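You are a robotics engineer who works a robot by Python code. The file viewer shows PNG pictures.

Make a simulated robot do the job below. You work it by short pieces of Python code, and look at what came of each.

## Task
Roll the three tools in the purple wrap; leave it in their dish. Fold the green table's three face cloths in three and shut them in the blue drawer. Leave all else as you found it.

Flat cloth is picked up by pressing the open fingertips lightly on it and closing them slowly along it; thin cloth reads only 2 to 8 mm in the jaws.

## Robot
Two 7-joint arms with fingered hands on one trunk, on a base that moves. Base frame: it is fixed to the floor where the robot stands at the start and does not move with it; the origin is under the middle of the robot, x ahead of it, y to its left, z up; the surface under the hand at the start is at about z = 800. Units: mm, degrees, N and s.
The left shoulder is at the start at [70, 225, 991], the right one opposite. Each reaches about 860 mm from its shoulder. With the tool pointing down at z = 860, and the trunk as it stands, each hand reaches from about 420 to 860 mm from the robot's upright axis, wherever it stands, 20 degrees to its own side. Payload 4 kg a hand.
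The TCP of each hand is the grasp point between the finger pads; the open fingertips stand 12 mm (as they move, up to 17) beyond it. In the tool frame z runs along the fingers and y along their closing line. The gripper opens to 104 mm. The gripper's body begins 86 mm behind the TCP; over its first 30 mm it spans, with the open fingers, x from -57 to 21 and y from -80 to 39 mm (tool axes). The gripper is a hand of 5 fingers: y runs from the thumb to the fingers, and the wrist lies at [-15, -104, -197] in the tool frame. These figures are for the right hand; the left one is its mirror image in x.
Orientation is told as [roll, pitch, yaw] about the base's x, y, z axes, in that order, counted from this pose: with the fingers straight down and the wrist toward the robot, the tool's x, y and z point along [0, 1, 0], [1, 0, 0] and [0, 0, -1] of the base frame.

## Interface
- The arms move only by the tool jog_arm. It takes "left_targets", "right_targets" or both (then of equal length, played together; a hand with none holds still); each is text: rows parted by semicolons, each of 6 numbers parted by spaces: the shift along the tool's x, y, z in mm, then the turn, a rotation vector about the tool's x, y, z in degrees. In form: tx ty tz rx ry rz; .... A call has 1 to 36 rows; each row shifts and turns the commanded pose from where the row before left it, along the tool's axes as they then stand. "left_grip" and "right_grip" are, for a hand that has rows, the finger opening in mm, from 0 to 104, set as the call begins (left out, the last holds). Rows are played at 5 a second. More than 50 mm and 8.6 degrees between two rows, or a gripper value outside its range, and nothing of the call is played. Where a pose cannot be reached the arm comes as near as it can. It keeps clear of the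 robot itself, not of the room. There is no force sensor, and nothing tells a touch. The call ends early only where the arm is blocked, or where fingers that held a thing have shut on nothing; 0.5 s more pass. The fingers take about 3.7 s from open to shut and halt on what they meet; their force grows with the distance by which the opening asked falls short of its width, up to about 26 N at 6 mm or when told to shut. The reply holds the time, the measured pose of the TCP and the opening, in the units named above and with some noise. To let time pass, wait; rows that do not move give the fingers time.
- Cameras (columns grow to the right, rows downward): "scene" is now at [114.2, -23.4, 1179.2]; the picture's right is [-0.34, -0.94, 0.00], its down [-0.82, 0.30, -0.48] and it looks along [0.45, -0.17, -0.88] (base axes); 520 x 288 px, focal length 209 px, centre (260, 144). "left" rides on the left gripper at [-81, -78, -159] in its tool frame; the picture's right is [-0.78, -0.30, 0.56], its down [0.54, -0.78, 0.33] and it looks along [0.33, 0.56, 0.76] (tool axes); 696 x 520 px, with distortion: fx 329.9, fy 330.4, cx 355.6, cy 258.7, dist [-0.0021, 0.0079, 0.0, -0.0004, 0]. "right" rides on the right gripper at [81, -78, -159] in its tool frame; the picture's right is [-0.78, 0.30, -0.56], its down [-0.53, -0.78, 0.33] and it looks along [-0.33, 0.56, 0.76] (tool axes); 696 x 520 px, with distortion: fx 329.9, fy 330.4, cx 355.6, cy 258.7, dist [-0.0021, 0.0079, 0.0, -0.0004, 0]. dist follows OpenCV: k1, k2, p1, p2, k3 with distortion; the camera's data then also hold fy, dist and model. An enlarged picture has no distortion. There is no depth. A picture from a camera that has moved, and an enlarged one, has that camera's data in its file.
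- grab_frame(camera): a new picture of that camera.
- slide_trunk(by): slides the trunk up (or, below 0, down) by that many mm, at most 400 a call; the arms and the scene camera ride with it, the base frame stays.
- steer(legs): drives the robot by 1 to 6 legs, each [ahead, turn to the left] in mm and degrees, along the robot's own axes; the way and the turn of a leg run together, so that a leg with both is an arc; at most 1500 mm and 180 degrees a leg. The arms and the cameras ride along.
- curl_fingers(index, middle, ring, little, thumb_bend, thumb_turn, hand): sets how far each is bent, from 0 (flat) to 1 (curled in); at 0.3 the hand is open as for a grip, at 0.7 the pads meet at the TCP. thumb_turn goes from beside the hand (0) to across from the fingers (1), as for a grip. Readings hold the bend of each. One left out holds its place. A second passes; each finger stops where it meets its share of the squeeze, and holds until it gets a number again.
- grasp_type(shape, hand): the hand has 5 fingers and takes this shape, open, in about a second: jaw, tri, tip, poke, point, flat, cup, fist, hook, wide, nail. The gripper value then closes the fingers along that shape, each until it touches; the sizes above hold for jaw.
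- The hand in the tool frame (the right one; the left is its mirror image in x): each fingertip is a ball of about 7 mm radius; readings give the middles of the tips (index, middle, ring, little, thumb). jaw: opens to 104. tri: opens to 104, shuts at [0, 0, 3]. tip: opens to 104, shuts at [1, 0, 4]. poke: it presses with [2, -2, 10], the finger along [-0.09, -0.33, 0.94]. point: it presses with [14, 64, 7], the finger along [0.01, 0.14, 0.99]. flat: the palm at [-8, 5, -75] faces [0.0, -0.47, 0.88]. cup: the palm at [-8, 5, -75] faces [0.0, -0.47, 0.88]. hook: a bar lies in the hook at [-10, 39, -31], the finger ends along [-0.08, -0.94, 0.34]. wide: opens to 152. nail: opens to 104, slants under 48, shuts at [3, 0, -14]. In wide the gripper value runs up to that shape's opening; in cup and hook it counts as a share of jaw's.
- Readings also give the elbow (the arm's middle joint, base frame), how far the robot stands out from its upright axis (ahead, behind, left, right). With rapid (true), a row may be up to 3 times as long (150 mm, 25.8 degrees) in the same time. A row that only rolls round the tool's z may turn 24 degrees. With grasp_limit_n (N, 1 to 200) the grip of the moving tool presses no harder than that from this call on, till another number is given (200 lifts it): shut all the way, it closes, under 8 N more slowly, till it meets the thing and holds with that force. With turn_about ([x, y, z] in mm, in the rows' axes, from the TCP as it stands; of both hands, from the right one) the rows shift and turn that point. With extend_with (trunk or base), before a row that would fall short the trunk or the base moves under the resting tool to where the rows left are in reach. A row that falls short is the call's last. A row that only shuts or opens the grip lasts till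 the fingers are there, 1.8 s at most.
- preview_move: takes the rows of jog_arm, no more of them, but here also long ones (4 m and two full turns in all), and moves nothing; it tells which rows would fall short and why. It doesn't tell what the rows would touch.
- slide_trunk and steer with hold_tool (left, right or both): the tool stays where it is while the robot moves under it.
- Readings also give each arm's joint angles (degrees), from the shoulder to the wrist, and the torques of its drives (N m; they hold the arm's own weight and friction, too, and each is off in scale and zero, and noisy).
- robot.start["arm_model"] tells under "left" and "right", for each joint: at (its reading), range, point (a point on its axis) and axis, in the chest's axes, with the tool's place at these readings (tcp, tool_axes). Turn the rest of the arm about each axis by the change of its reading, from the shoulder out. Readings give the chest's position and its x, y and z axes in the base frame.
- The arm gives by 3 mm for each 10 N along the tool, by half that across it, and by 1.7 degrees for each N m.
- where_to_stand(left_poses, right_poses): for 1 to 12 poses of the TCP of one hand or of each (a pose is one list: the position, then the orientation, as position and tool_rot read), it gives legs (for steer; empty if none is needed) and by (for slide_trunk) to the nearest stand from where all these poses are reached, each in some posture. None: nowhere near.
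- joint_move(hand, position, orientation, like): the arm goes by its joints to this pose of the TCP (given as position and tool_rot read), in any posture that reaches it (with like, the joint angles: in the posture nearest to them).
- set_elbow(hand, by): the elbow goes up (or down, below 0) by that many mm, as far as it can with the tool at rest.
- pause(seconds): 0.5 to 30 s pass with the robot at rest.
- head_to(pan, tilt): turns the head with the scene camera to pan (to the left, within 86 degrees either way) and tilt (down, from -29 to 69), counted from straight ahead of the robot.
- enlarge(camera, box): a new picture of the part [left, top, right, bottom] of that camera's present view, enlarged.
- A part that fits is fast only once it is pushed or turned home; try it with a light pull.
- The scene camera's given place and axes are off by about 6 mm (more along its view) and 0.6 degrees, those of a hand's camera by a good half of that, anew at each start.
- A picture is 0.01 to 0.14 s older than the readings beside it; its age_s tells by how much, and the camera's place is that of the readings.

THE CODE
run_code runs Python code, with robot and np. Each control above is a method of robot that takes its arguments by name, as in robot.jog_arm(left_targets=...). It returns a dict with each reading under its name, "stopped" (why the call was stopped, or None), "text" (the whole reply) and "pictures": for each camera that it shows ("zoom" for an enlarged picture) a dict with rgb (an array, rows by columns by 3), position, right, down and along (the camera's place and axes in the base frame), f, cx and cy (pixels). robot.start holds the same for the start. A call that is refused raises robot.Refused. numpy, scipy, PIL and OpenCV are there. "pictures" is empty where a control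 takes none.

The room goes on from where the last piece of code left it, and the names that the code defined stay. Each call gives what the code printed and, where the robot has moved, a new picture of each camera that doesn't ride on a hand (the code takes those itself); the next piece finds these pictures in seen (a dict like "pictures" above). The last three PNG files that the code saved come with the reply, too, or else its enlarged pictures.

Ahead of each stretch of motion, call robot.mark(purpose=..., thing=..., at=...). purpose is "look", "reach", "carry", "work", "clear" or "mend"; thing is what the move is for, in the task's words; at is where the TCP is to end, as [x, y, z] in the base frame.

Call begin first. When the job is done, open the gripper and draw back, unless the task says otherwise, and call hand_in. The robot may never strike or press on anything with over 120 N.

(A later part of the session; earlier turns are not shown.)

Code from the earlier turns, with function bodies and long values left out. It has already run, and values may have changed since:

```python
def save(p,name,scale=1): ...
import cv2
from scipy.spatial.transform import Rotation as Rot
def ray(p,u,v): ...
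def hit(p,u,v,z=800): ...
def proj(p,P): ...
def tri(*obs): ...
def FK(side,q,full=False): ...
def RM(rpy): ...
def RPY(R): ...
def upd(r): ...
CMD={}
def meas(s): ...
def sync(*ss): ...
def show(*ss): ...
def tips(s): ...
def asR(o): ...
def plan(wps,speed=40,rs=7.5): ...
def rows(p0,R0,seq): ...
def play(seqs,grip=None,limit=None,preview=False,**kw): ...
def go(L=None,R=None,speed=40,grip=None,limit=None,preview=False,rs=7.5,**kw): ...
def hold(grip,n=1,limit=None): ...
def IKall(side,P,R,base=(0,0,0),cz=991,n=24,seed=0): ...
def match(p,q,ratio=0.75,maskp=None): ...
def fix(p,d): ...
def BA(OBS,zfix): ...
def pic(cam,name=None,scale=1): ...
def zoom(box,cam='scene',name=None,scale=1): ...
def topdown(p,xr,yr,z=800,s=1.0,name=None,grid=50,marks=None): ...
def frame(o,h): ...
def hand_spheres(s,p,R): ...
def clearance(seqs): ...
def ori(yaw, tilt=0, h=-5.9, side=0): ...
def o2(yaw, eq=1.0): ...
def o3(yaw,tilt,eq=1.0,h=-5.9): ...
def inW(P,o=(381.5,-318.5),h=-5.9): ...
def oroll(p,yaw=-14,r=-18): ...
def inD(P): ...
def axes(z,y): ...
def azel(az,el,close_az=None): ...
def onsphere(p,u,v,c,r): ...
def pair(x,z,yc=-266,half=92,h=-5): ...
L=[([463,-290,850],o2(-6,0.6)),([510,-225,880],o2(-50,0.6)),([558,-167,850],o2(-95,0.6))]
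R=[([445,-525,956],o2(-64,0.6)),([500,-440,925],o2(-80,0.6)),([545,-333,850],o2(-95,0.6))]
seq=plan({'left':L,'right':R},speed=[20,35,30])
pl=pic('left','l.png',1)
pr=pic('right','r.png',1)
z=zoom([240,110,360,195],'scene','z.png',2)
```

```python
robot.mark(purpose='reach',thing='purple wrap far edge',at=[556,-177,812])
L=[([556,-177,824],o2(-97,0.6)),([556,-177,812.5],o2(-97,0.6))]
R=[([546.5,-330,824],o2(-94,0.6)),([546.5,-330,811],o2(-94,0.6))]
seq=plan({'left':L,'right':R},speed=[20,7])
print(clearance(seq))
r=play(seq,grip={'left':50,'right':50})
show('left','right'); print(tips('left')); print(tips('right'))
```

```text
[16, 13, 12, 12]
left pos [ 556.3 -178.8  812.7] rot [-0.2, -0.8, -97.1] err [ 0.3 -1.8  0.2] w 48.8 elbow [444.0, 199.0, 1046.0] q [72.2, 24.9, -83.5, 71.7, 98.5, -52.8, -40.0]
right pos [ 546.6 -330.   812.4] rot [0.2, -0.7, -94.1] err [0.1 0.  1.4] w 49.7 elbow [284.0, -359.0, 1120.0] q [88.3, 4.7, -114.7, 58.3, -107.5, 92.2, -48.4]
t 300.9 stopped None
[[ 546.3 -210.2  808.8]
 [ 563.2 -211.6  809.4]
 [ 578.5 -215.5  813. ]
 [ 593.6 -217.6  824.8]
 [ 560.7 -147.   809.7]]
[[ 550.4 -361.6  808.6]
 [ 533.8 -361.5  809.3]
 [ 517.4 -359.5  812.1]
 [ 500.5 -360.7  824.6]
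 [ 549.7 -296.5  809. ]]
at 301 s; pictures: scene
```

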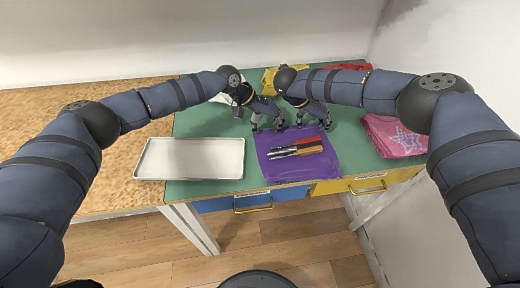

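```python
def ttips(s):
    p,R=meas(s); return np.round((tips(s)-p)@R,1)
r=hold({'left':0,'right':0},n=12,limit=14)
show('left','right'); print(ttips('left')); print(ttips('right'))
pl=pic('left','l.png',1); pr=pic('right','r.png',1)
z=zoom([240,110,360,195],'scene','z.png',2)
```

```text
left pos [ 556.4 -177.7  812.1] rot [-0.2, -0.9, -97.1] err [ 0.4 -0.7 -0.4] w 0.0 elbow [443.0, 200.0, 1046.0] q [72.1, 25.1, -83.4, 71.8, 98.5, -52.7, -40.0]
right pos [ 546.5 -329.5  812.2] rot [0.1, -0.6, -94.1] err [0.  0.5 1.2] w 0.0 elbow [284.0, -359.0, 1120.0] q [88.3, 4.7, -114.7, 58.4, -107.4, 92.2, -48.4]
t 306.0 stopped None
[[ -2.8   0.9   3.1]
 [ 11.   11.9   3. ]
 [ 27.5  -0.1   0.5]
 [ 42.1   2.3 -12.9]
 [  6.9  -1.9   2.4]]
[[  8.3  -2.    1.8]
 [-10.8  -1.3   3.7]
 [-27.4   0.4   1. ]
 [-42.5   0.3 -12.1]
 [  0.3 -13.7   1.7]]
at 306 s; pictures: scene, l.png, r.png, z.png
```

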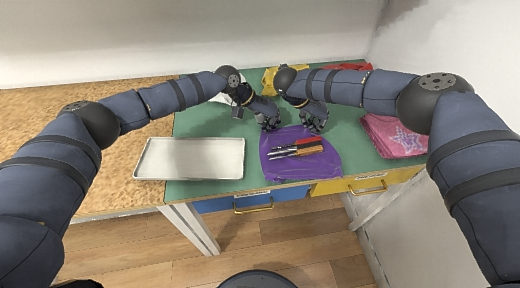

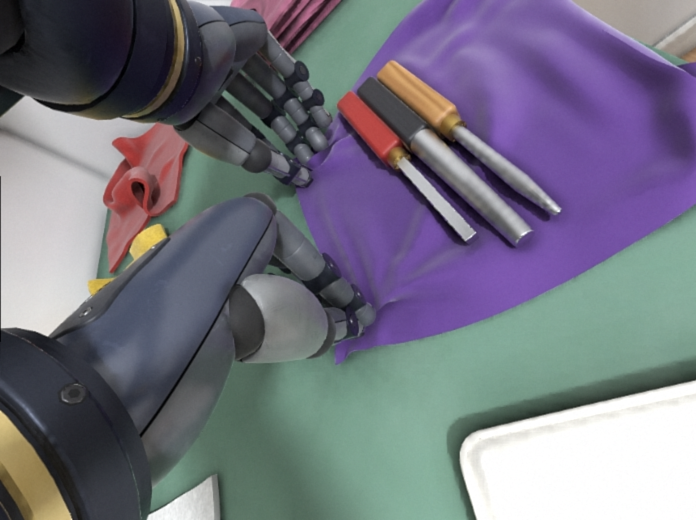

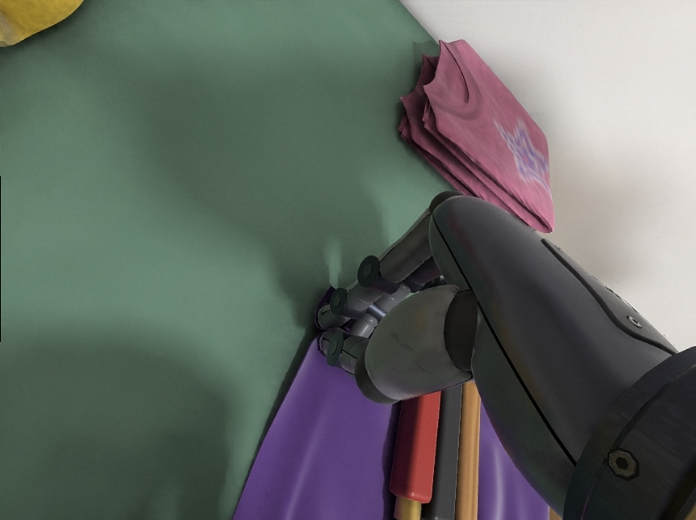

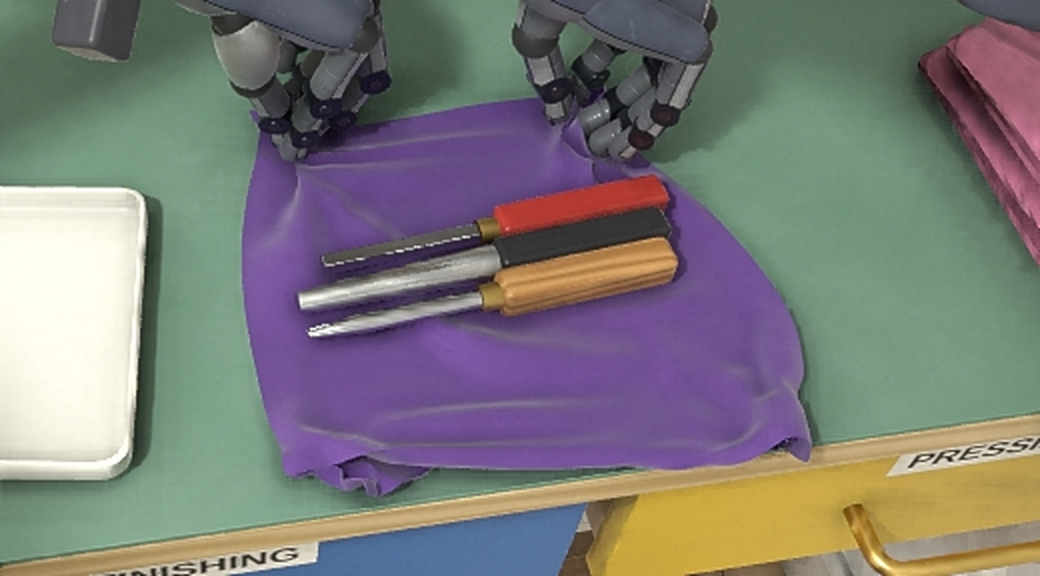

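```python
topdown(z,(320,620),(-420,-100),z=804,s=3.0,name='t3.png',grid=20)
a=zoom([300,270,420,380],'left','zl.png',1)
b=zoom([280,250,420,400],'right','zr.png',1)
```

```text
at 306 s; pictures: t3.png, zl.png, zr.png
```

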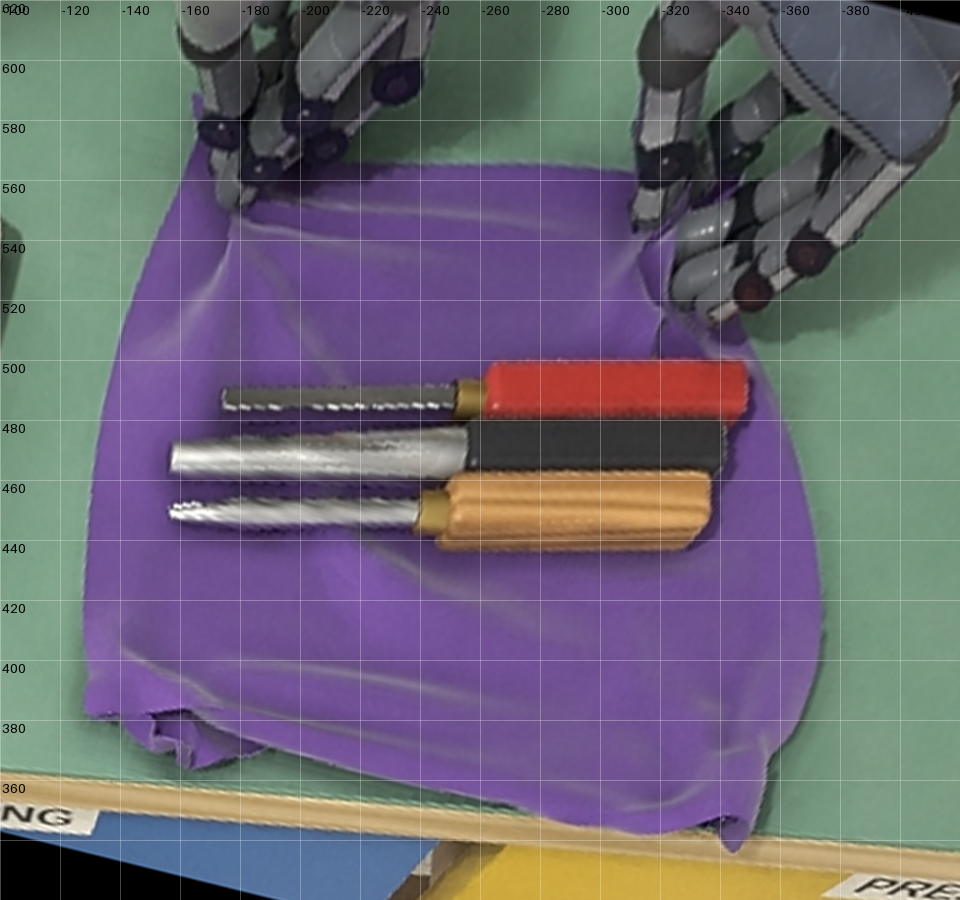

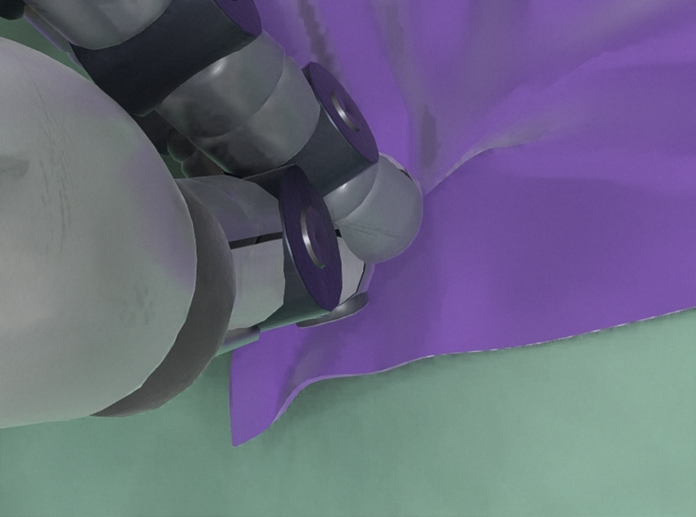

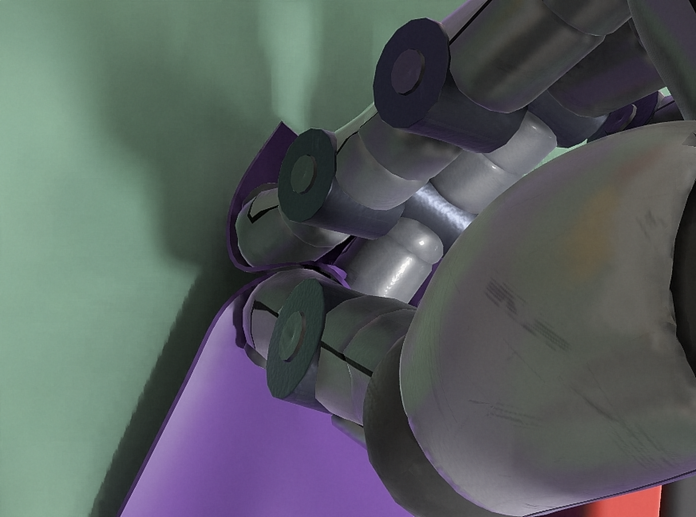

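```python
robot.mark(purpose='work',thing='purple wrap first turn',at=[500,-330,850])
def oo(yaw,tilt): return o3(yaw,tilt,0.6,h=-3)
L=[([552,-178,826],oo(-97,-4)),([535,-179,846],oo(-96,-15)),([510,-180,858],oo(-95,-28))]
R=[([543,-329,824],oo(-94,-4)),([527,-329,841],oo(-94,-15)),([506,-329,851],oo(-94,-28))]
seq=plan({'left':L,'right':R},speed=[7,10,10],rs=5)
print(clearance(seq))
r=play(seq)
show('left','right'); print(ttips('left')); print(ttips('right'))
pl=pic('left','l.png',1); pr=pic('right','r.png',1)
z=zoom([240,110,360,195],'scene','z.png',2)
```

```text
[11, 10, 10, 9, 8, 7, 6, 5]
left pos [ 510.7 -180.4  857. ] rot [28.1, 0.5, -95.0] err [ 0.7 -0.4 -1. ] w 0.0 elbow [446.0, 238.0, 1072.0] q [77.0, 32.0, -92.0, 106.3, 47.1, -48.6, 2.7]
right pos [ 505.5 -329.2  851.7] rot [28.1, -0.1, -94.0] err [-0.5 -0.2  0.7] w 0.0 elbow [239.0, -439.0, 1157.0] q [95.0, 20.5, -117.9, 98.5, -127.4, 89.8, -9.9]
t 308.1 stopped None
[[ -7.2   0.6   4.4]
 [ 11.   11.9   3. ]
 [ 27.4   3.7  -0.1]
 [ 41.7   5.6 -13.1]
 [  4.2  -2.4   1. ]]
[[  7.7  -2.5   1.5]
 [-10.5  -1.3   3.3]
 [-27.4   0.3   1. ]
 [-42.5   0.3 -12.1]
 [ -0.1 -12.6   1.6]]
at 308 s; pictures: scene, l.png, r.png, z.png
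```

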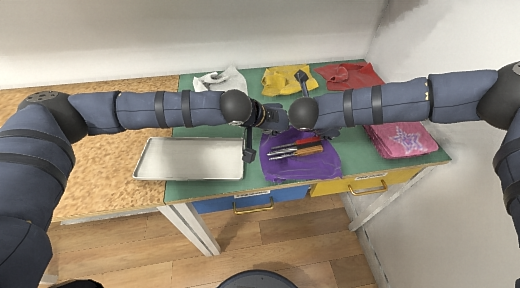

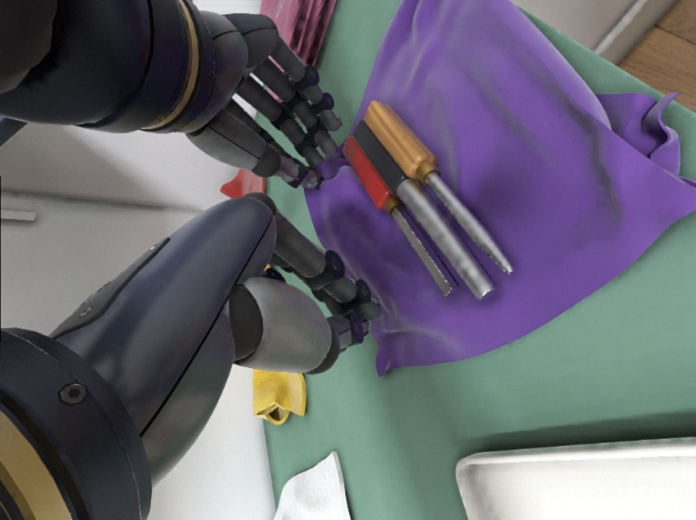

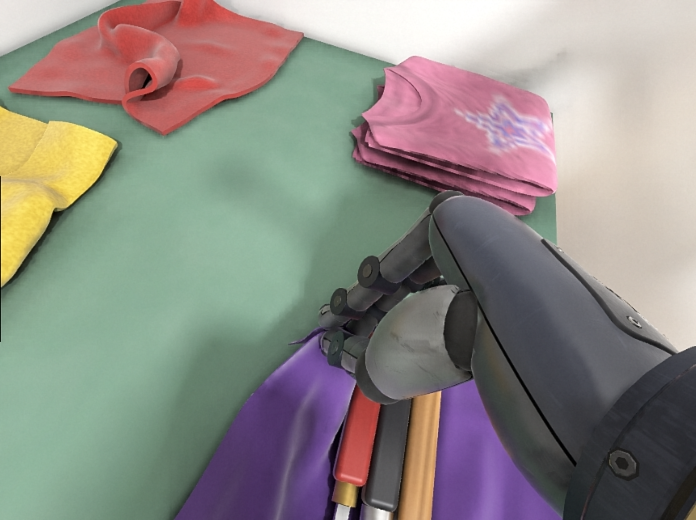

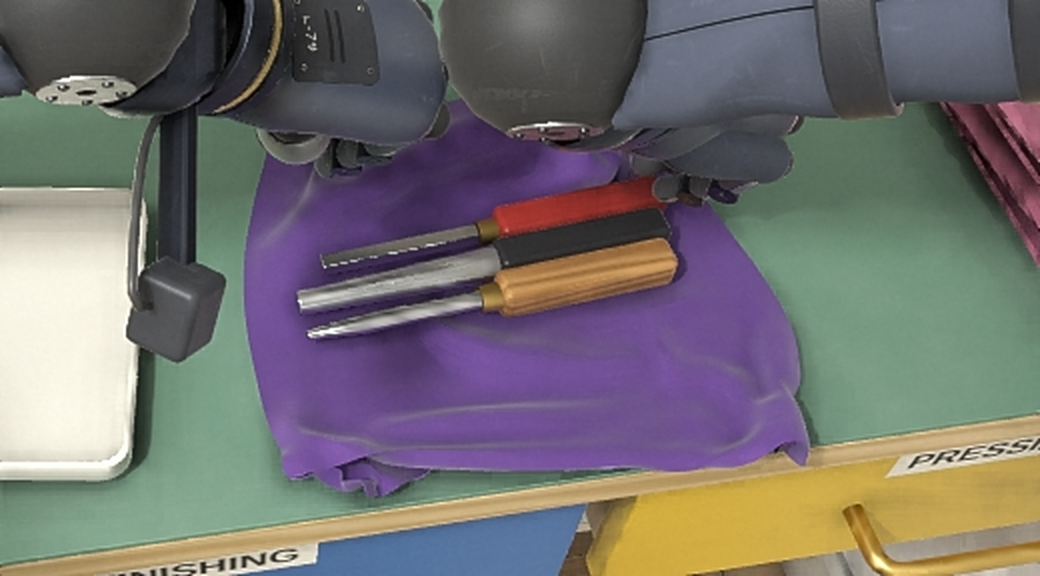

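```python
a=zoom([270,140,530,400],'left','zl.png',2)
b=zoom([150,300,420,520],'right','zr.png',1)
topdown(pl,(420,620),(-400,-100),z=804,s=3.5,name='t1.png',grid=20)
print(pl['position'],pr['position'])
```

```text
[372.5 -88.9 958.9] [ 505.4 -254.8 1022.7]
at 308 s; pictures: zl.png, zr.png, t1.png
```

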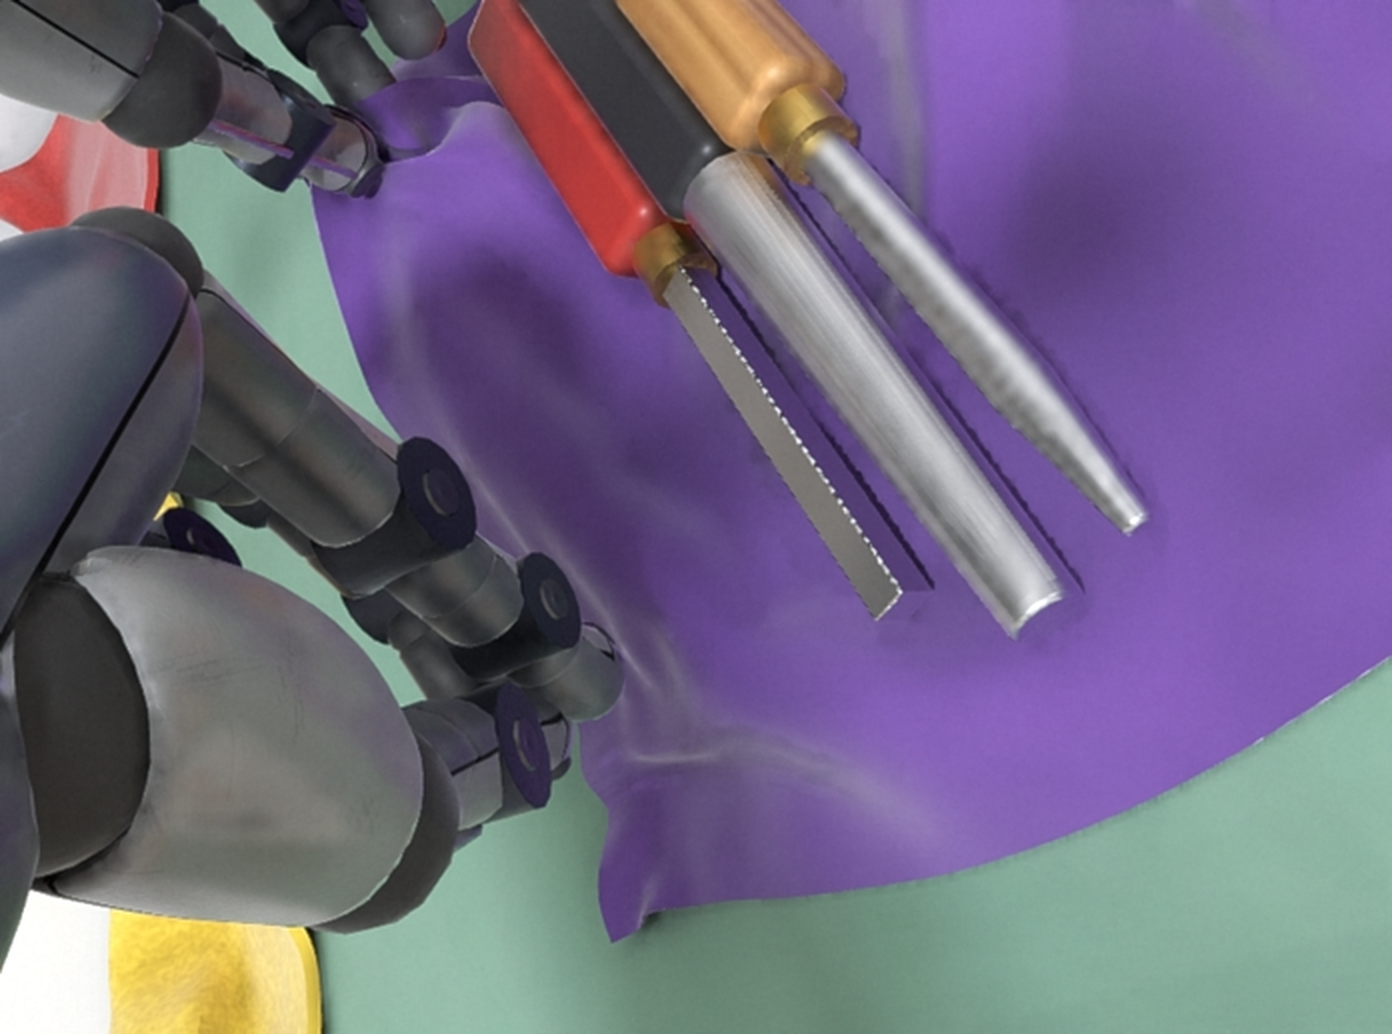

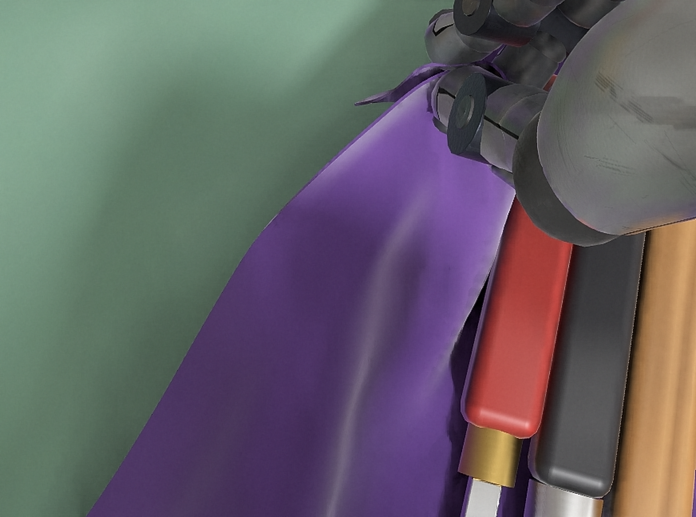

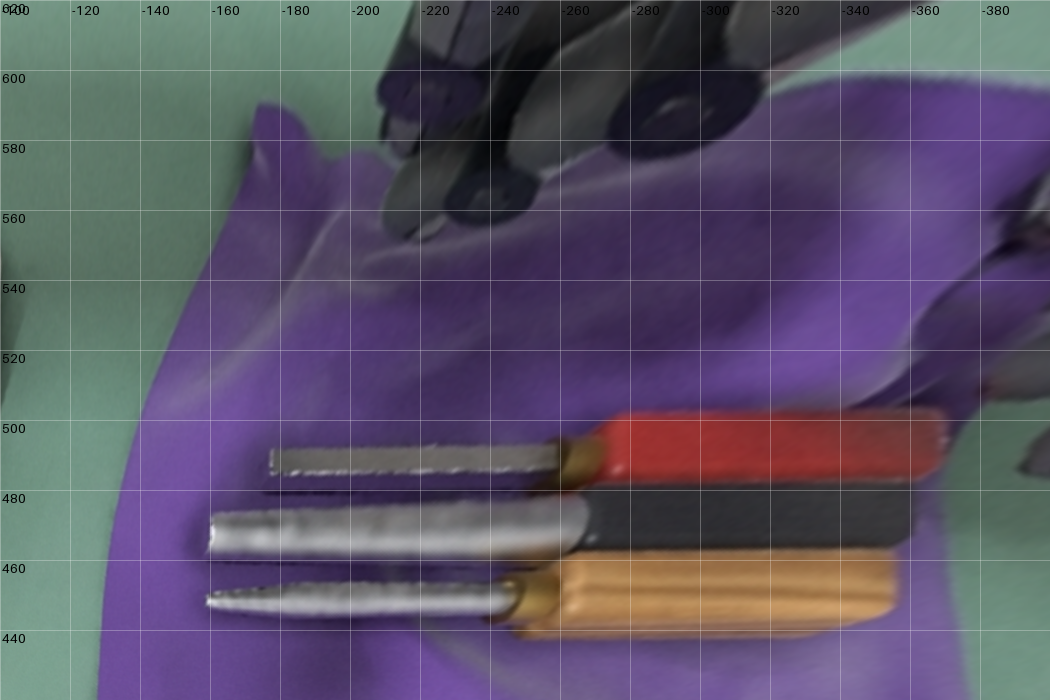

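```python
eL=np.array([(310,190),(325,260),(345,335),(365,385),(392,440),(398,445),(470,500),(560,590)])/2
eL=eL[:5]
def ray(p,u,v):
    a_=hit(p,u,v,800); o=np.array(p['position'],float); d=np.array(a_)-o; return o,d/np.linalg.norm(d)
dense=np.concatenate([np.linspace(eL[i],eL[i+1],20) for i in range(len(eL)-1)])
for (u,v) in [(400,100),(330,160),(275,215),(245,255),(200,330),(150,415),(90,515)]:
    o,d=ray(b,u,v); best=None
    for z_ in np.arange(801,870,0.5):
        P=o+d*(z_-o[2])/d[2]; q=np.array(proj(a,P))[:2]; e=np.linalg.norm(dense-q,axis=1).min()
        if best is None or e<best[0]: best=(e,P)
    print((u,v),np.round(best[1],1),round(best[0],1))
print('corner',hit(a,612/2,942/2,804),hit(a,612/2,942/2,812))
s_=zoom([260,100,340,145],'scene','z.png',2)
for yaw in (-97,-80,-65,-50):
    seq=plan({'left':[([556,-195,812],o2(yaw,0.6))],'right':[CMD['right']]},speed=30)
    print(yaw,clearance(seq))
```

```text
Traceback (most recent call last):
  File "code3", line 15, in hit
    d=ray(p,u,v); o=np.array(p['position']); return o+d*(z-o[2])/d[2]
  File "code121", line 4, in ray
    a_=hit(p,u,v,800); o=np.array(p['position'],float); d=np.array(a_)-o; return o,d/np.linalg.norm(d)
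  File "code3", line 15, in hit
    d=ray(p,u,v); o=np.array(p['position']); return o+d*(z-o[2])/d[2]
  File "code121", line 4, in ray
    a_=hit(p,u,v,800); o=np.array(p['position'],float); d=np.array(a_)-o; return o,d/np.linalg.norm(d)
RecursionError: maximum recursion depth exceeded
at 308 s; pictures: none, as the robot has not moved
```

```python
def ray(p,u,v):
    fy=p.get('fy',p['f'])
    if 'dist' in p and p['dist'] is not None:
        K=np.array([[p['f'],0,p['cx']],[0,fy,p['cy']],[0,0,1.]])
        x,y=cv2.undistortPoints(np.array([[[u,v]]],float),K,np.array(p['dist'],float))[0,0]
    else:
        x=(u-p['cx'])/p['f']; y=(v-p['cy'])/fy
    d=np.array(p['along'])+x*np.array(p['right'])+y*np.array(p['down'])
    return d/np.linalg.norm(d)
def curve3d(pa,ptsa,pb,ptsb,zr=(801,900)):
    ptsb=np.array(ptsb,float); dense=np.concatenate([np.linspace(ptsb[i],ptsb[i+1],30) for i in range(len(ptsb)-1)]); out=[]
    for (u,v) in ptsa:
        Ps=np.array([hit(pa,u,v,z_) for z_ in np.arange(zr[0],zr[1],0.5)]); q=proj(pb,Ps)
        e=np.linalg.norm(q[:,None]-dense[None],axis=2).min(1); i=e.argmin(); out.append(Ps[i]); print((u,v),np.round(Ps[i],1),round(e[i],1))
    return out
_=curve3d(b,[(400,100),(330,160),(275,215),(245,255),(200,330),(150,415),(90,515)],a,np.array([(310,190),(325,260),(345,335),(365,385),(392,440)])/2)
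print('corner',hit(a,612/2,942/2,804),hit(a,612/2,942/2,812))
s_=zoom([260,100,340,145],'scene','z.png',2)
for yaw in (-97,-80,-65,-50):
    seq=plan({'left':[([556,-195,812],o2(yaw,0.6))],'right':[CMD['right']]},speed=30)
    print(yaw,clearance(seq))
```

```text
(400, 100) [ 521.3 -310.5  853.5] 0.5
(330, 160) [ 531.9 -295.2  849.5] 0.1
(275, 215) [ 539.4 -282.6  845. ] 0.2
(245, 255) [ 542.8 -274.2  842. ] 0.5
(200, 330) [ 545.  -259.4  844.5] 16.5
(150, 415) [ 545.9 -245.   851.5] 45.1
(90, 515) [ 546.5 -231.4  860. ] 75.6
corner [ 590.2 -174.   804. ] [ 579.  -169.6  812. ]
-97 [20, 37, 45, 57]
-80 [17, 32, 31, 28, 30]
-65 [15, 28, 22, 12, 6, 5]
-50 [13, 22, 23, 10, 0, -9, -14, -15]
at 308 s; pictures: z.png
```

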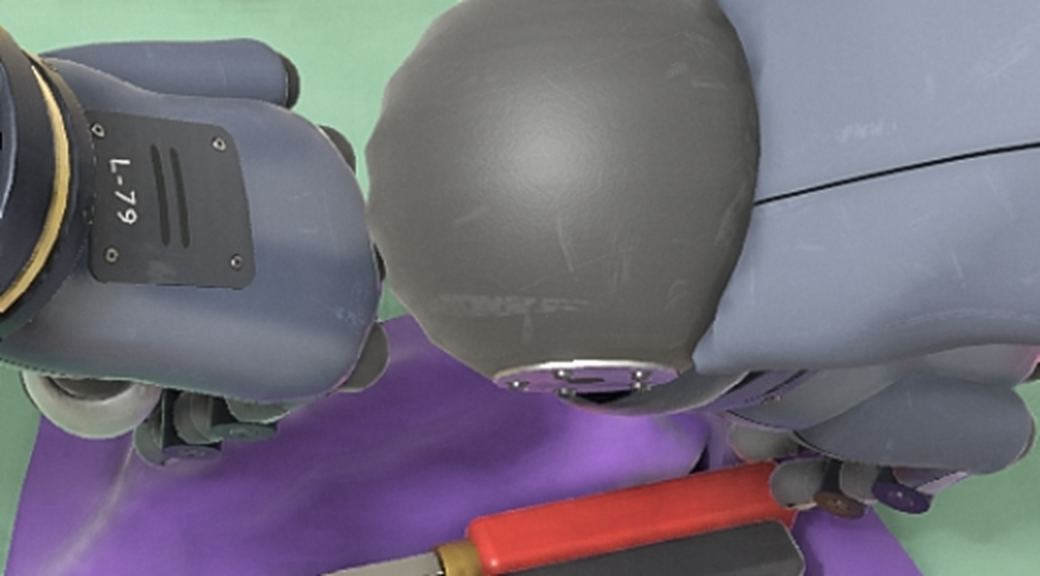

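```python
robot.mark(purpose='mend',thing='purple wrap far left corner',at=[550,-195,812])
seq=plan({'left':[([535,-188,852],oo(-96,-14)),([550,-195,830],o2(-95,0.6)),([550,-195,812.3],o2(-95,0.6))]},speed=[14,12,7],rs=6)
print(clearance(seq),len(seq['left']))
r=play(seq,grip={'left':38})
show('left'); print(tips('left'))
pl=pic('left','l.png',1)
a=zoom([270,190,470,400],'left','zl.png',1)
```

```text
[15, 26, 37, 43, 48, 51, 53, 53] 8
left pos [ 550.8 -195.5  812.5] rot [0.0, -0.5, -94.8] err [ 0.8 -0.5  0.2] w 38.9 elbow [445.0, 188.0, 1050.0] q [73.3, 23.1, -85.6, 71.9, 96.4, -50.4, -34.7]
t 310.1 stopped None
[[ 542.8 -221.4  809. ]
 [ 559.2 -222.4  808. ]
 [ 576.3 -224.   813.1]
 [ 590.6 -227.4  824.4]
 [ 552.7 -168.8  810.2]]
at 310 s; pictures: scene, l.png, zl.png
```

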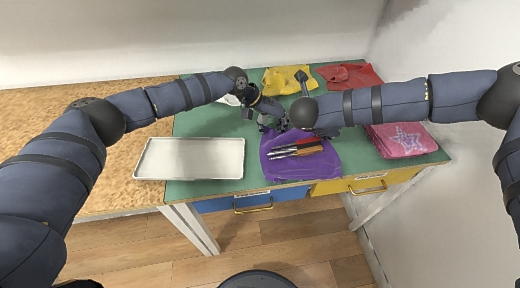

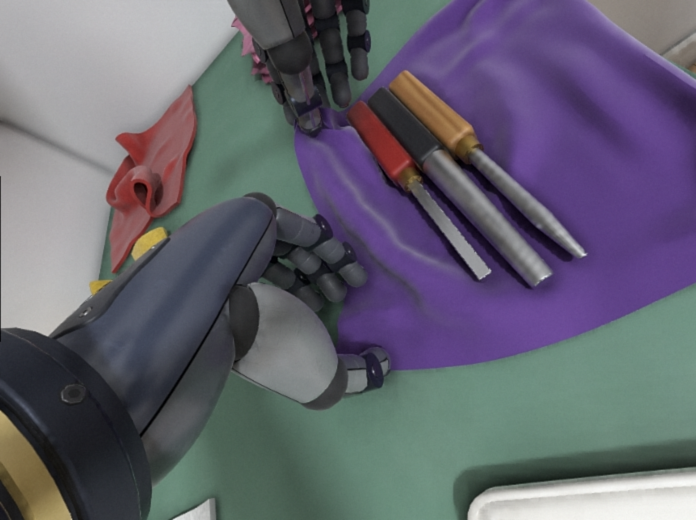

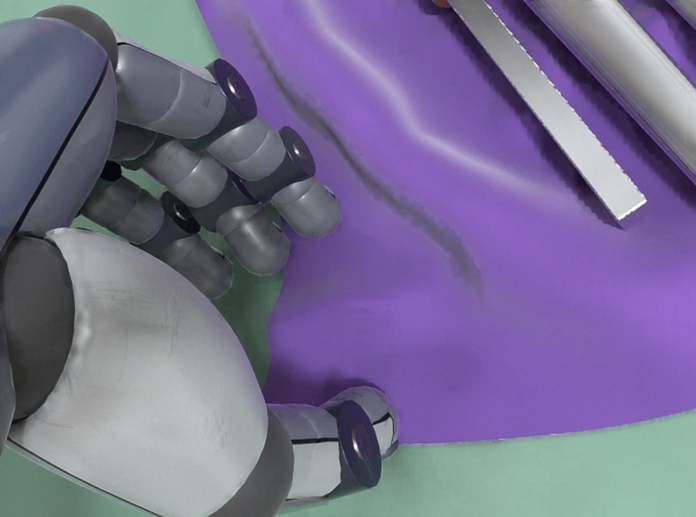

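```python
r=go(L=[([550,-195,812.0],o2(-95,1.8))],speed=5)
print(tips('left'))
r=hold({'left':0},n=10,limit=14)
show('left','right'); print(ttips('left'))
pl=pic('left','l.png',1)
a=zoom([270,190,470,400],'left','zl.png',1)
```

```text
[[ 543.4 -221.3  810. ]
 [ 559.8 -222.4  809. ]
 [ 576.9 -223.9  814.1]
 [ 591.2 -227.1  825.4]
 [ 553.3 -168.7  810.2]]
left pos [ 551.5 -196.   812.5] rot [0.0, -1.9, -94.8] err [ 1.5 -1.   0.5] w 0.0 elbow [444.0, 191.0, 1047.0] q [72.6, 23.6, -84.9, 72.1, 97.0, -49.6, -35.7]
right pos [ 505.6 -329.1  851.5] rot [28.0, -0.1, -94.1] err [-0.4 -0.1  0.5] w 0.0 elbow [240.0, -439.0, 1156.0] q [94.9, 20.5, -117.8, 98.4, -127.3, 89.8, -10.1]
t 314.8 stopped None
[[ -6.8   2.9   4.5]
 [ 10.2   0.5   4. ]
 [ 27.2  -0.2   0.1]
 [ 42.1   2.7 -12.1]
 [  0.7  -2.9   3.1]]
at 315 s; pictures: scene, l.png, zl.png
```

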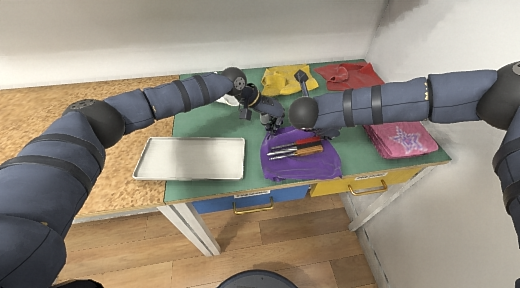

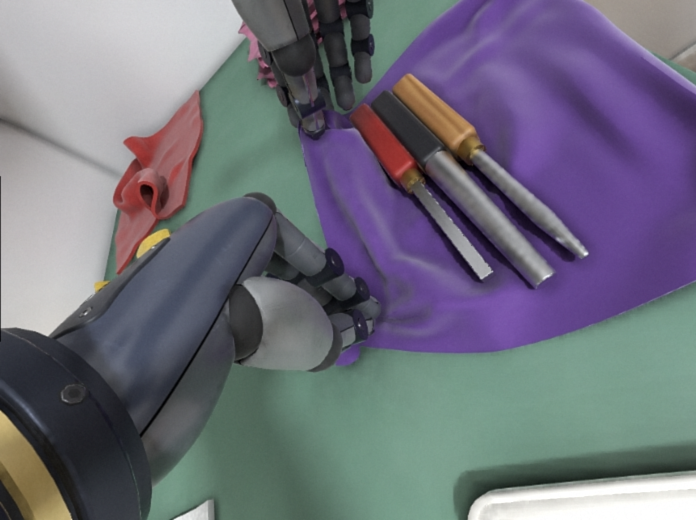

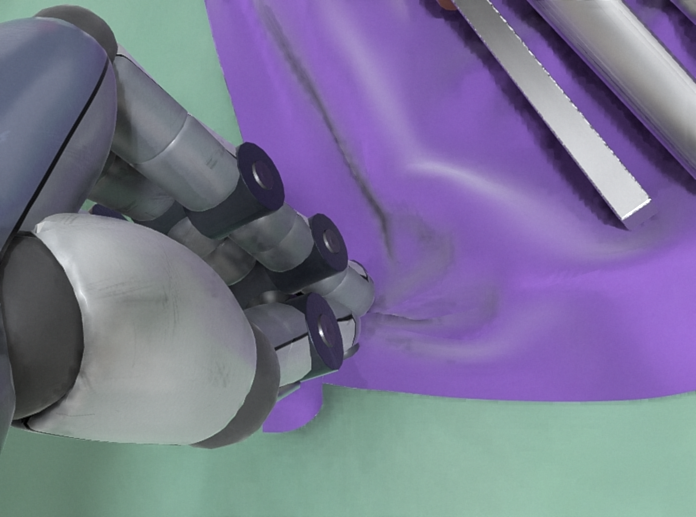

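```python
robot.mark(purpose='work',thing='purple wrap first turn',at=[543,-195,830])
r=go(L=[([549,-195,820],o2(-95,1.8)),([543,-194,830],oo(-95,-6))],speed=6)
show('left'); print(ttips('left'))
pl=pic('left','l.png',1)
a=zoom([270,190,470,400],'left','zl.png',1)
z=zoom([260,100,340,145],'scene','z.png',2)
```

```text
left pos [ 543.6 -194.8  828.8] rot [5.9, -0.7, -95.0] err [ 0.6 -0.8 -1.2] w 0.0 elbow [449.0, 204.0, 1068.0] q [76.5, 26.1, -89.4, 80.8, 89.5, -45.8, -26.9]
t 316.1 stopped None
[[ -5.9   5.6   3.7]
 [ 11.1   2.    4.3]
 [ 27.1   2.9  -1. ]
 [ 42.5   5.4 -11.1]
 [ -0.3  -2.7   2.2]]
at 316 s; pictures: scene, l.png, zl.png, z.png
```

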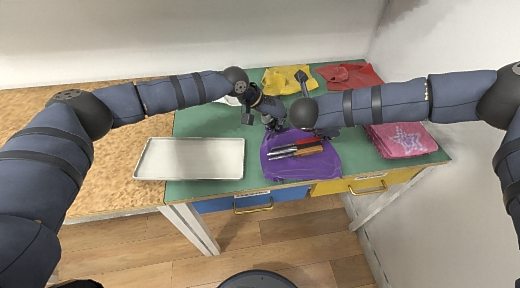

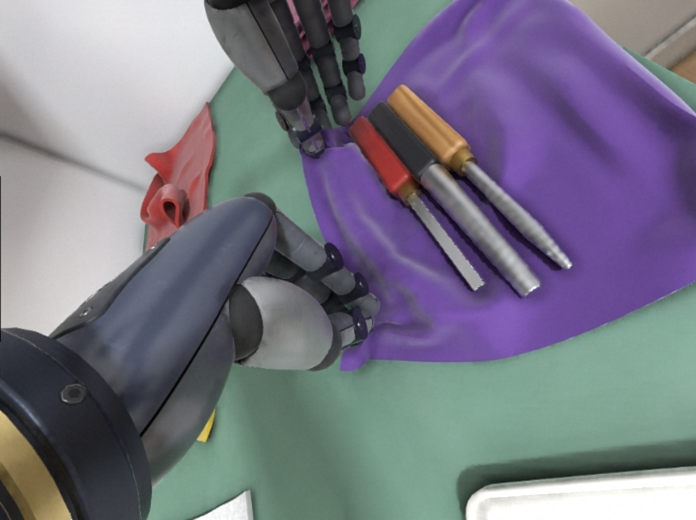

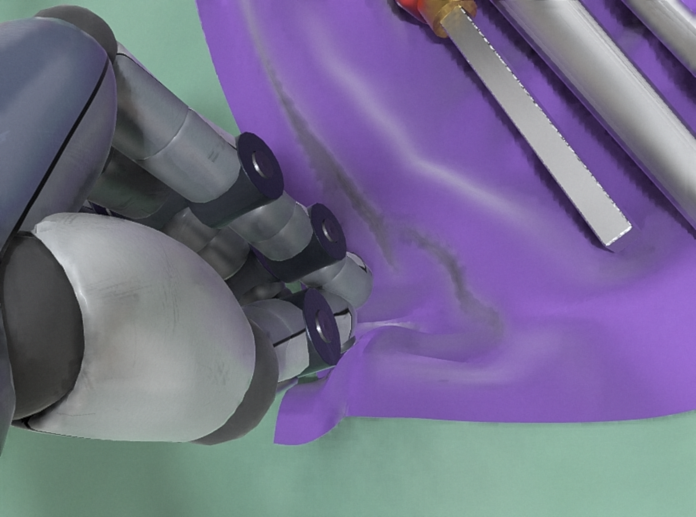

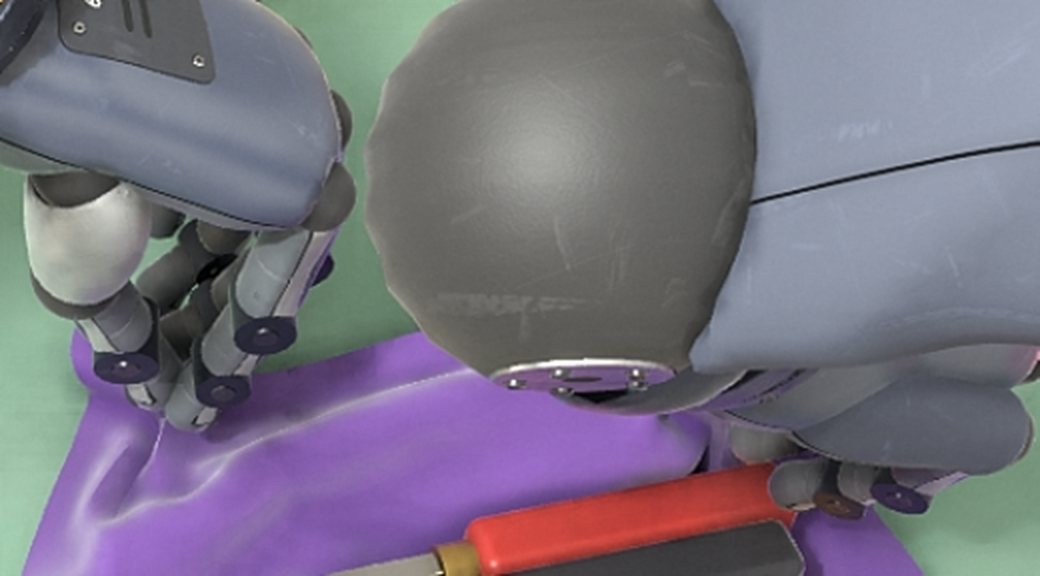

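```python
robot.mark(purpose='mend',thing='purple wrap far left corner',at=[545,-194,845])
r=go(L=[([545,-194,846],oo(-95,-6))],speed=3,grip={'left':44})
show('left'); print(tips('left'))
pl=pic('left','l.png',1)
a=zoom([280,240,440,400],'left','zl.png',1)
z=zoom([255,112,305,140],'scene','z.png',2)
```

```text
left pos [ 546.2 -194.5  844.4] rot [5.9, -0.4, -95.0] err [ 1.2 -0.5 -1.6] w 43.9 elbow [450.0, 204.0, 1075.0] q [77.9, 26.2, -88.6, 81.1, 90.1, -47.7, -26.5]
t 318.3 stopped None
[[ 537.7 -223.3  840.6]
 [ 555.1 -224.7  841.8]
 [ 571.8 -226.5  847. ]
 [ 584.8 -230.7  860.6]
 [ 549.9 -163.6  841.3]]
at 318 s; pictures: scene, l.png, zl.png, z.png
```

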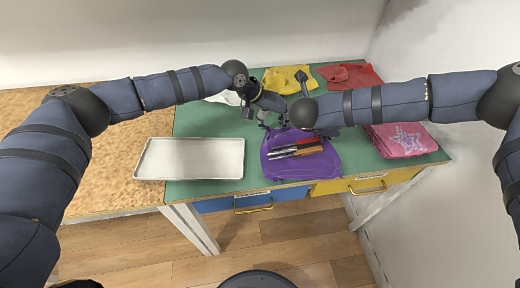

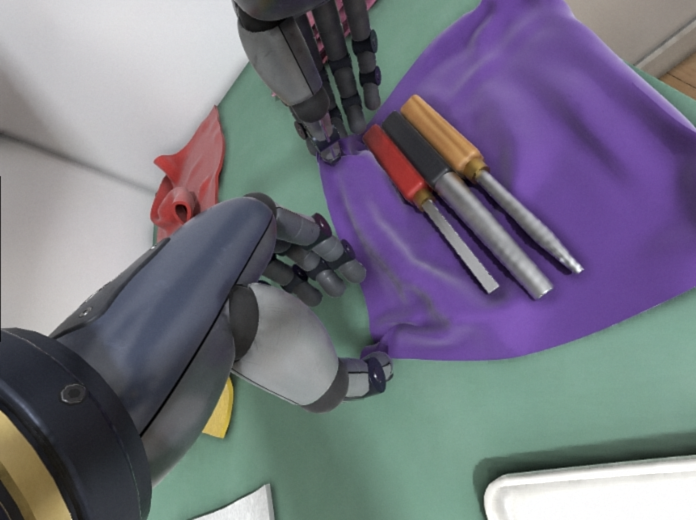

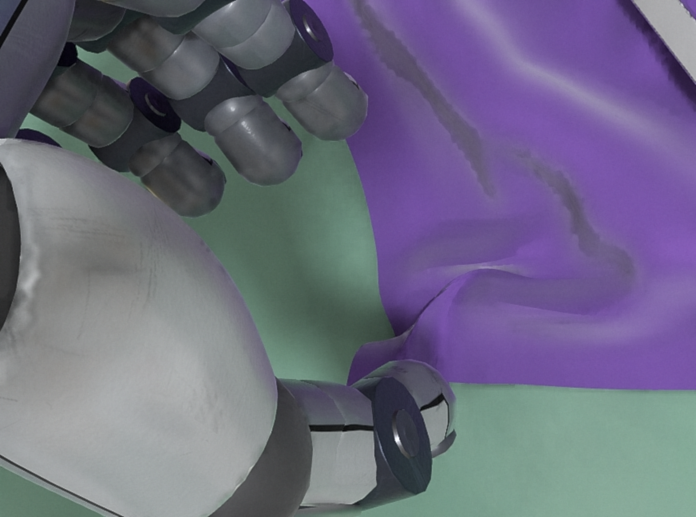

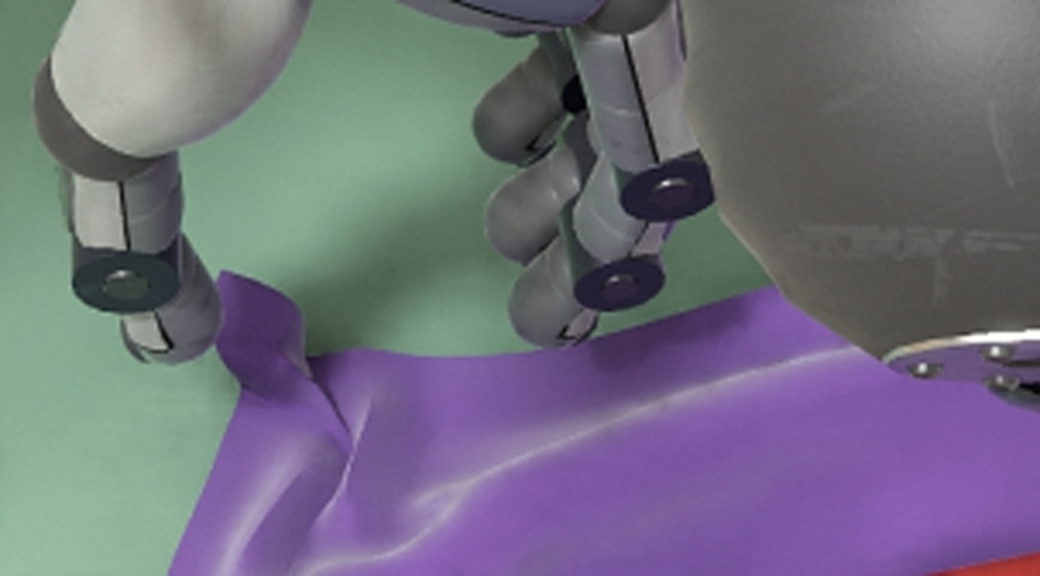

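```python
print(tri((z,351/2,440/2),(a,470,276)))
print(tri((z,303/2,358/2),(a,405,335)))
print(tri((z,300/2,305/2),(a,360,345)))
for zz in (804,812,820): print(zz,hit(z,220/2,272/2,zz).round(1),hit(z,242/2,392/2,zz).round(1),hit(z,440/2,355/2,zz).round(1))
topdown(z,(500,610),(-260,-140),z=806,s=7,name='t1.png',grid=10)
topdown(a,(500,610),(-260,-140),z=806,s=7,name='t2.png',grid=10)
```

```text
(array([ 546. , -193.5,  806.7]), [0.6, 0.6])
(array([ 564.8, -190.9,  807.7]), [0.1, 0.1])
(array([ 572.5, -192.5,  812.6]), [0.3, 0.3])
804 [ 590.4 -183.7  804. ] [ 563.2 -180.2  804. ] [ 563.3 -214.4  804. ]
812 [ 583.1 -181.5  812. ] [ 556.4 -178.1  812. ] [ 556.5 -211.8  812. ]
820 [ 575.9 -179.4  820. ] [ 549.5 -176.   820. ] [ 549.6 -209.2  820. ]
at 318 s; pictures: t1.png, t2.png
```

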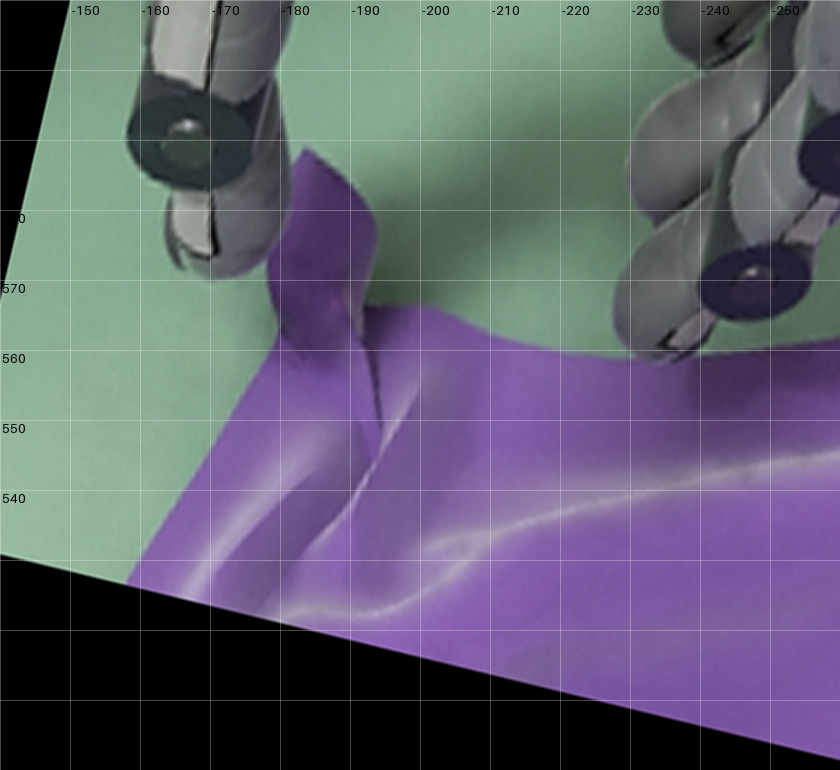

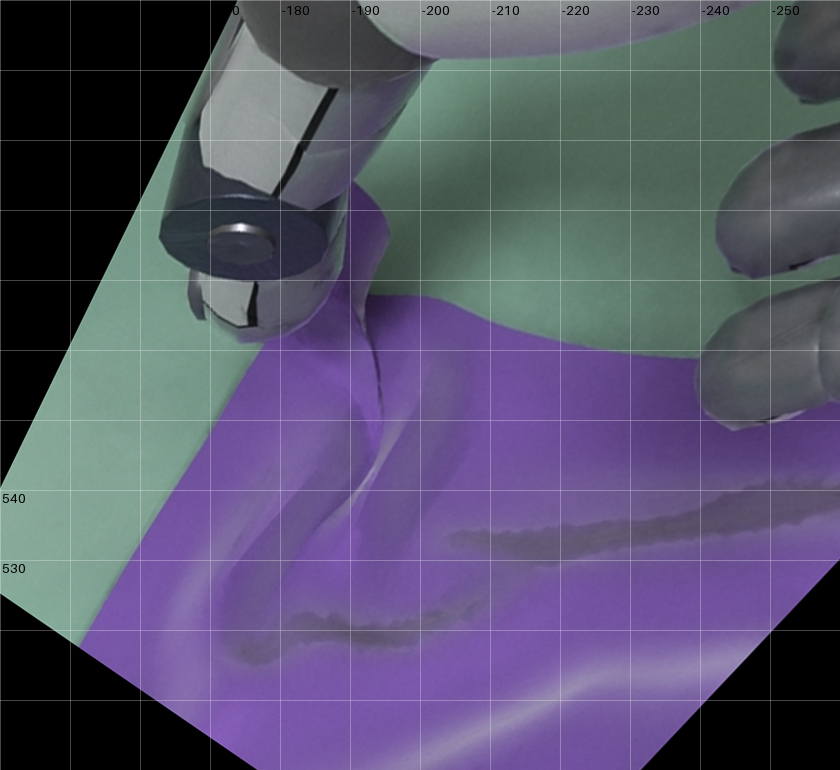

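```python
def o4(yaw,tilt=0,side=0,eq=0.6,h=-3): return ori(yaw,tilt,h,side)@Rot.from_euler('x',-eq,degrees=True).as_matrix()
for yaw in (-25,-35,-45):
  for rs_ in (0,15,25,32):
    Rr=o4(-94,-28,rs_)
    seq=plan({'left':[([560,-190,840],o2(yaw-10,0.6)),([567,-187,812],o2(yaw,0.6))],'right':[(CMD['right'][0],Rr),(CMD['right'][0],Rr)]},speed=30)
    print(yaw,rs_,clearance(seq))
Rr=o4(-94,-28,25)
seq=plan({'left':[([560,-190,840],o2(-45,0.6)),([567,-187,812],o2(-35,0.6))],'right':[(CMD['right'][0],Rr),(CMD['right'][0],Rr)]},speed=30)
play(seq,preview=True)
```

```text
-25 0 [27, 15, 2, -9, -20, -30, -37, -38, -32, -35]
-25 15 [33, 26, 19, 13, 7, 2, 0, -2, -1, -6]
-25 25 [36, 33, 31, 28, 27, 25, 25, 26, 22, 15]
-25 32 [39, 39, 39, 39, 40, 41, 43, 44, 38, 31]
-35 0 [28, 16, 5, -5, -15, -24, -30, -30, -22]
-35 15 [34, 29, 24, 20, 16, 13, 11, 10, 8]
-35 25 [38, 38, 37, 38, 38, 39, 41, 40, 32]
-35 32 [41, 44, 47, 50, 54, 58, 62, 56, 48]
-45 0 [28, 16, 5, -5, -13, -19, -9]
-45 15 [36, 33, 30, 28, 28, 26, 27]
-45 25 [42, 45, 48, 52, 57, 58, 50]
-45 32 [46, 53, 61, 69, 77, 77, 67]
9 rows: every row is in reach
left fingertips at the last pose, as now bent (base frame): [[588.0, -209.0, 806.0], [598.0, -195.0, 806.0], [608.0, -182.0, 810.0], [618.0, -171.0, 822.0], [543.0, -171.0, 807.0]]
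right fingertips at the last pose, as now bent (base frame): [[514.0, -328.0, 854.0], [498.0, -325.0, 845.0], [483.0, -322.0, 839.0], [463.0, -323.0, 843.0], [508.0, -317.0, 855.0]]
at 318 s; pictures: scene
```

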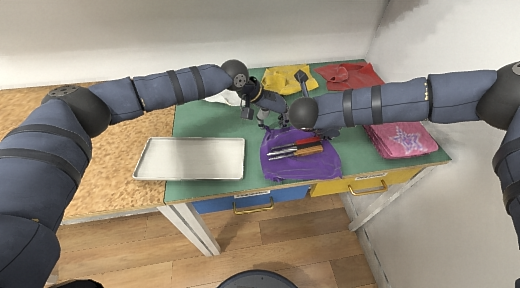

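```python
robot.mark(purpose='mend',thing='purple wrap far left corner',at=[567,-187,813])
Rr=o4(-94,-28,25); pR=CMD['right'][0]
seq=plan({'left':[([564,-188,838],o2(-38,0.3)),([567,-187,822],o2(-30,0.3)),([567,-187,813.8],o2(-30,0.3))],'right':[(pR,Rr),(pR,Rr),(pR,Rr)]},speed=[30,12,6])
print(clearance(seq))
r=play(seq,grip={'left':36})
show('left','right'); print(tips('left'))
pl=pic('left','l.png',1)
a=zoom([280,230,440,390],'left','zl.png',1)
z=zoom([255,112,305,140],'scene','z.png',2)
```

```text
[38, 37, 35, 34, 33, 33, 33, 35, 26, 22, 22]
left pos [ 567.9 -188.   812.3] rot [-0.1, -0.4, -30.0] err [ 0.9 -1.  -1.5] w 37.1 elbow [446.0, 183.0, 1054.0] q [74.4, 22.3, -91.3, 88.2, 41.5, -64.1, 66.9]
right pos [ 506.2 -329.5  851.3] rot [27.4, 24.7, -94.4] err [ 0.2 -0.5  0.3] w 0.0 elbow [186.0, -496.0, 1145.0] q [92.5, 34.2, -109.5, 100.2, -119.1, 71.6, -16.1]
t 320.9 stopped None
[[ 587.3 -205.3  808.8]
 [ 595.2 -190.4  809.6]
 [ 604.3 -176.7  812.8]
 [ 613.7 -165.   825.1]
 [ 545.1 -175.1  809.5]]
at 321 s; pictures: scene, l.png, zl.png, z.png
```

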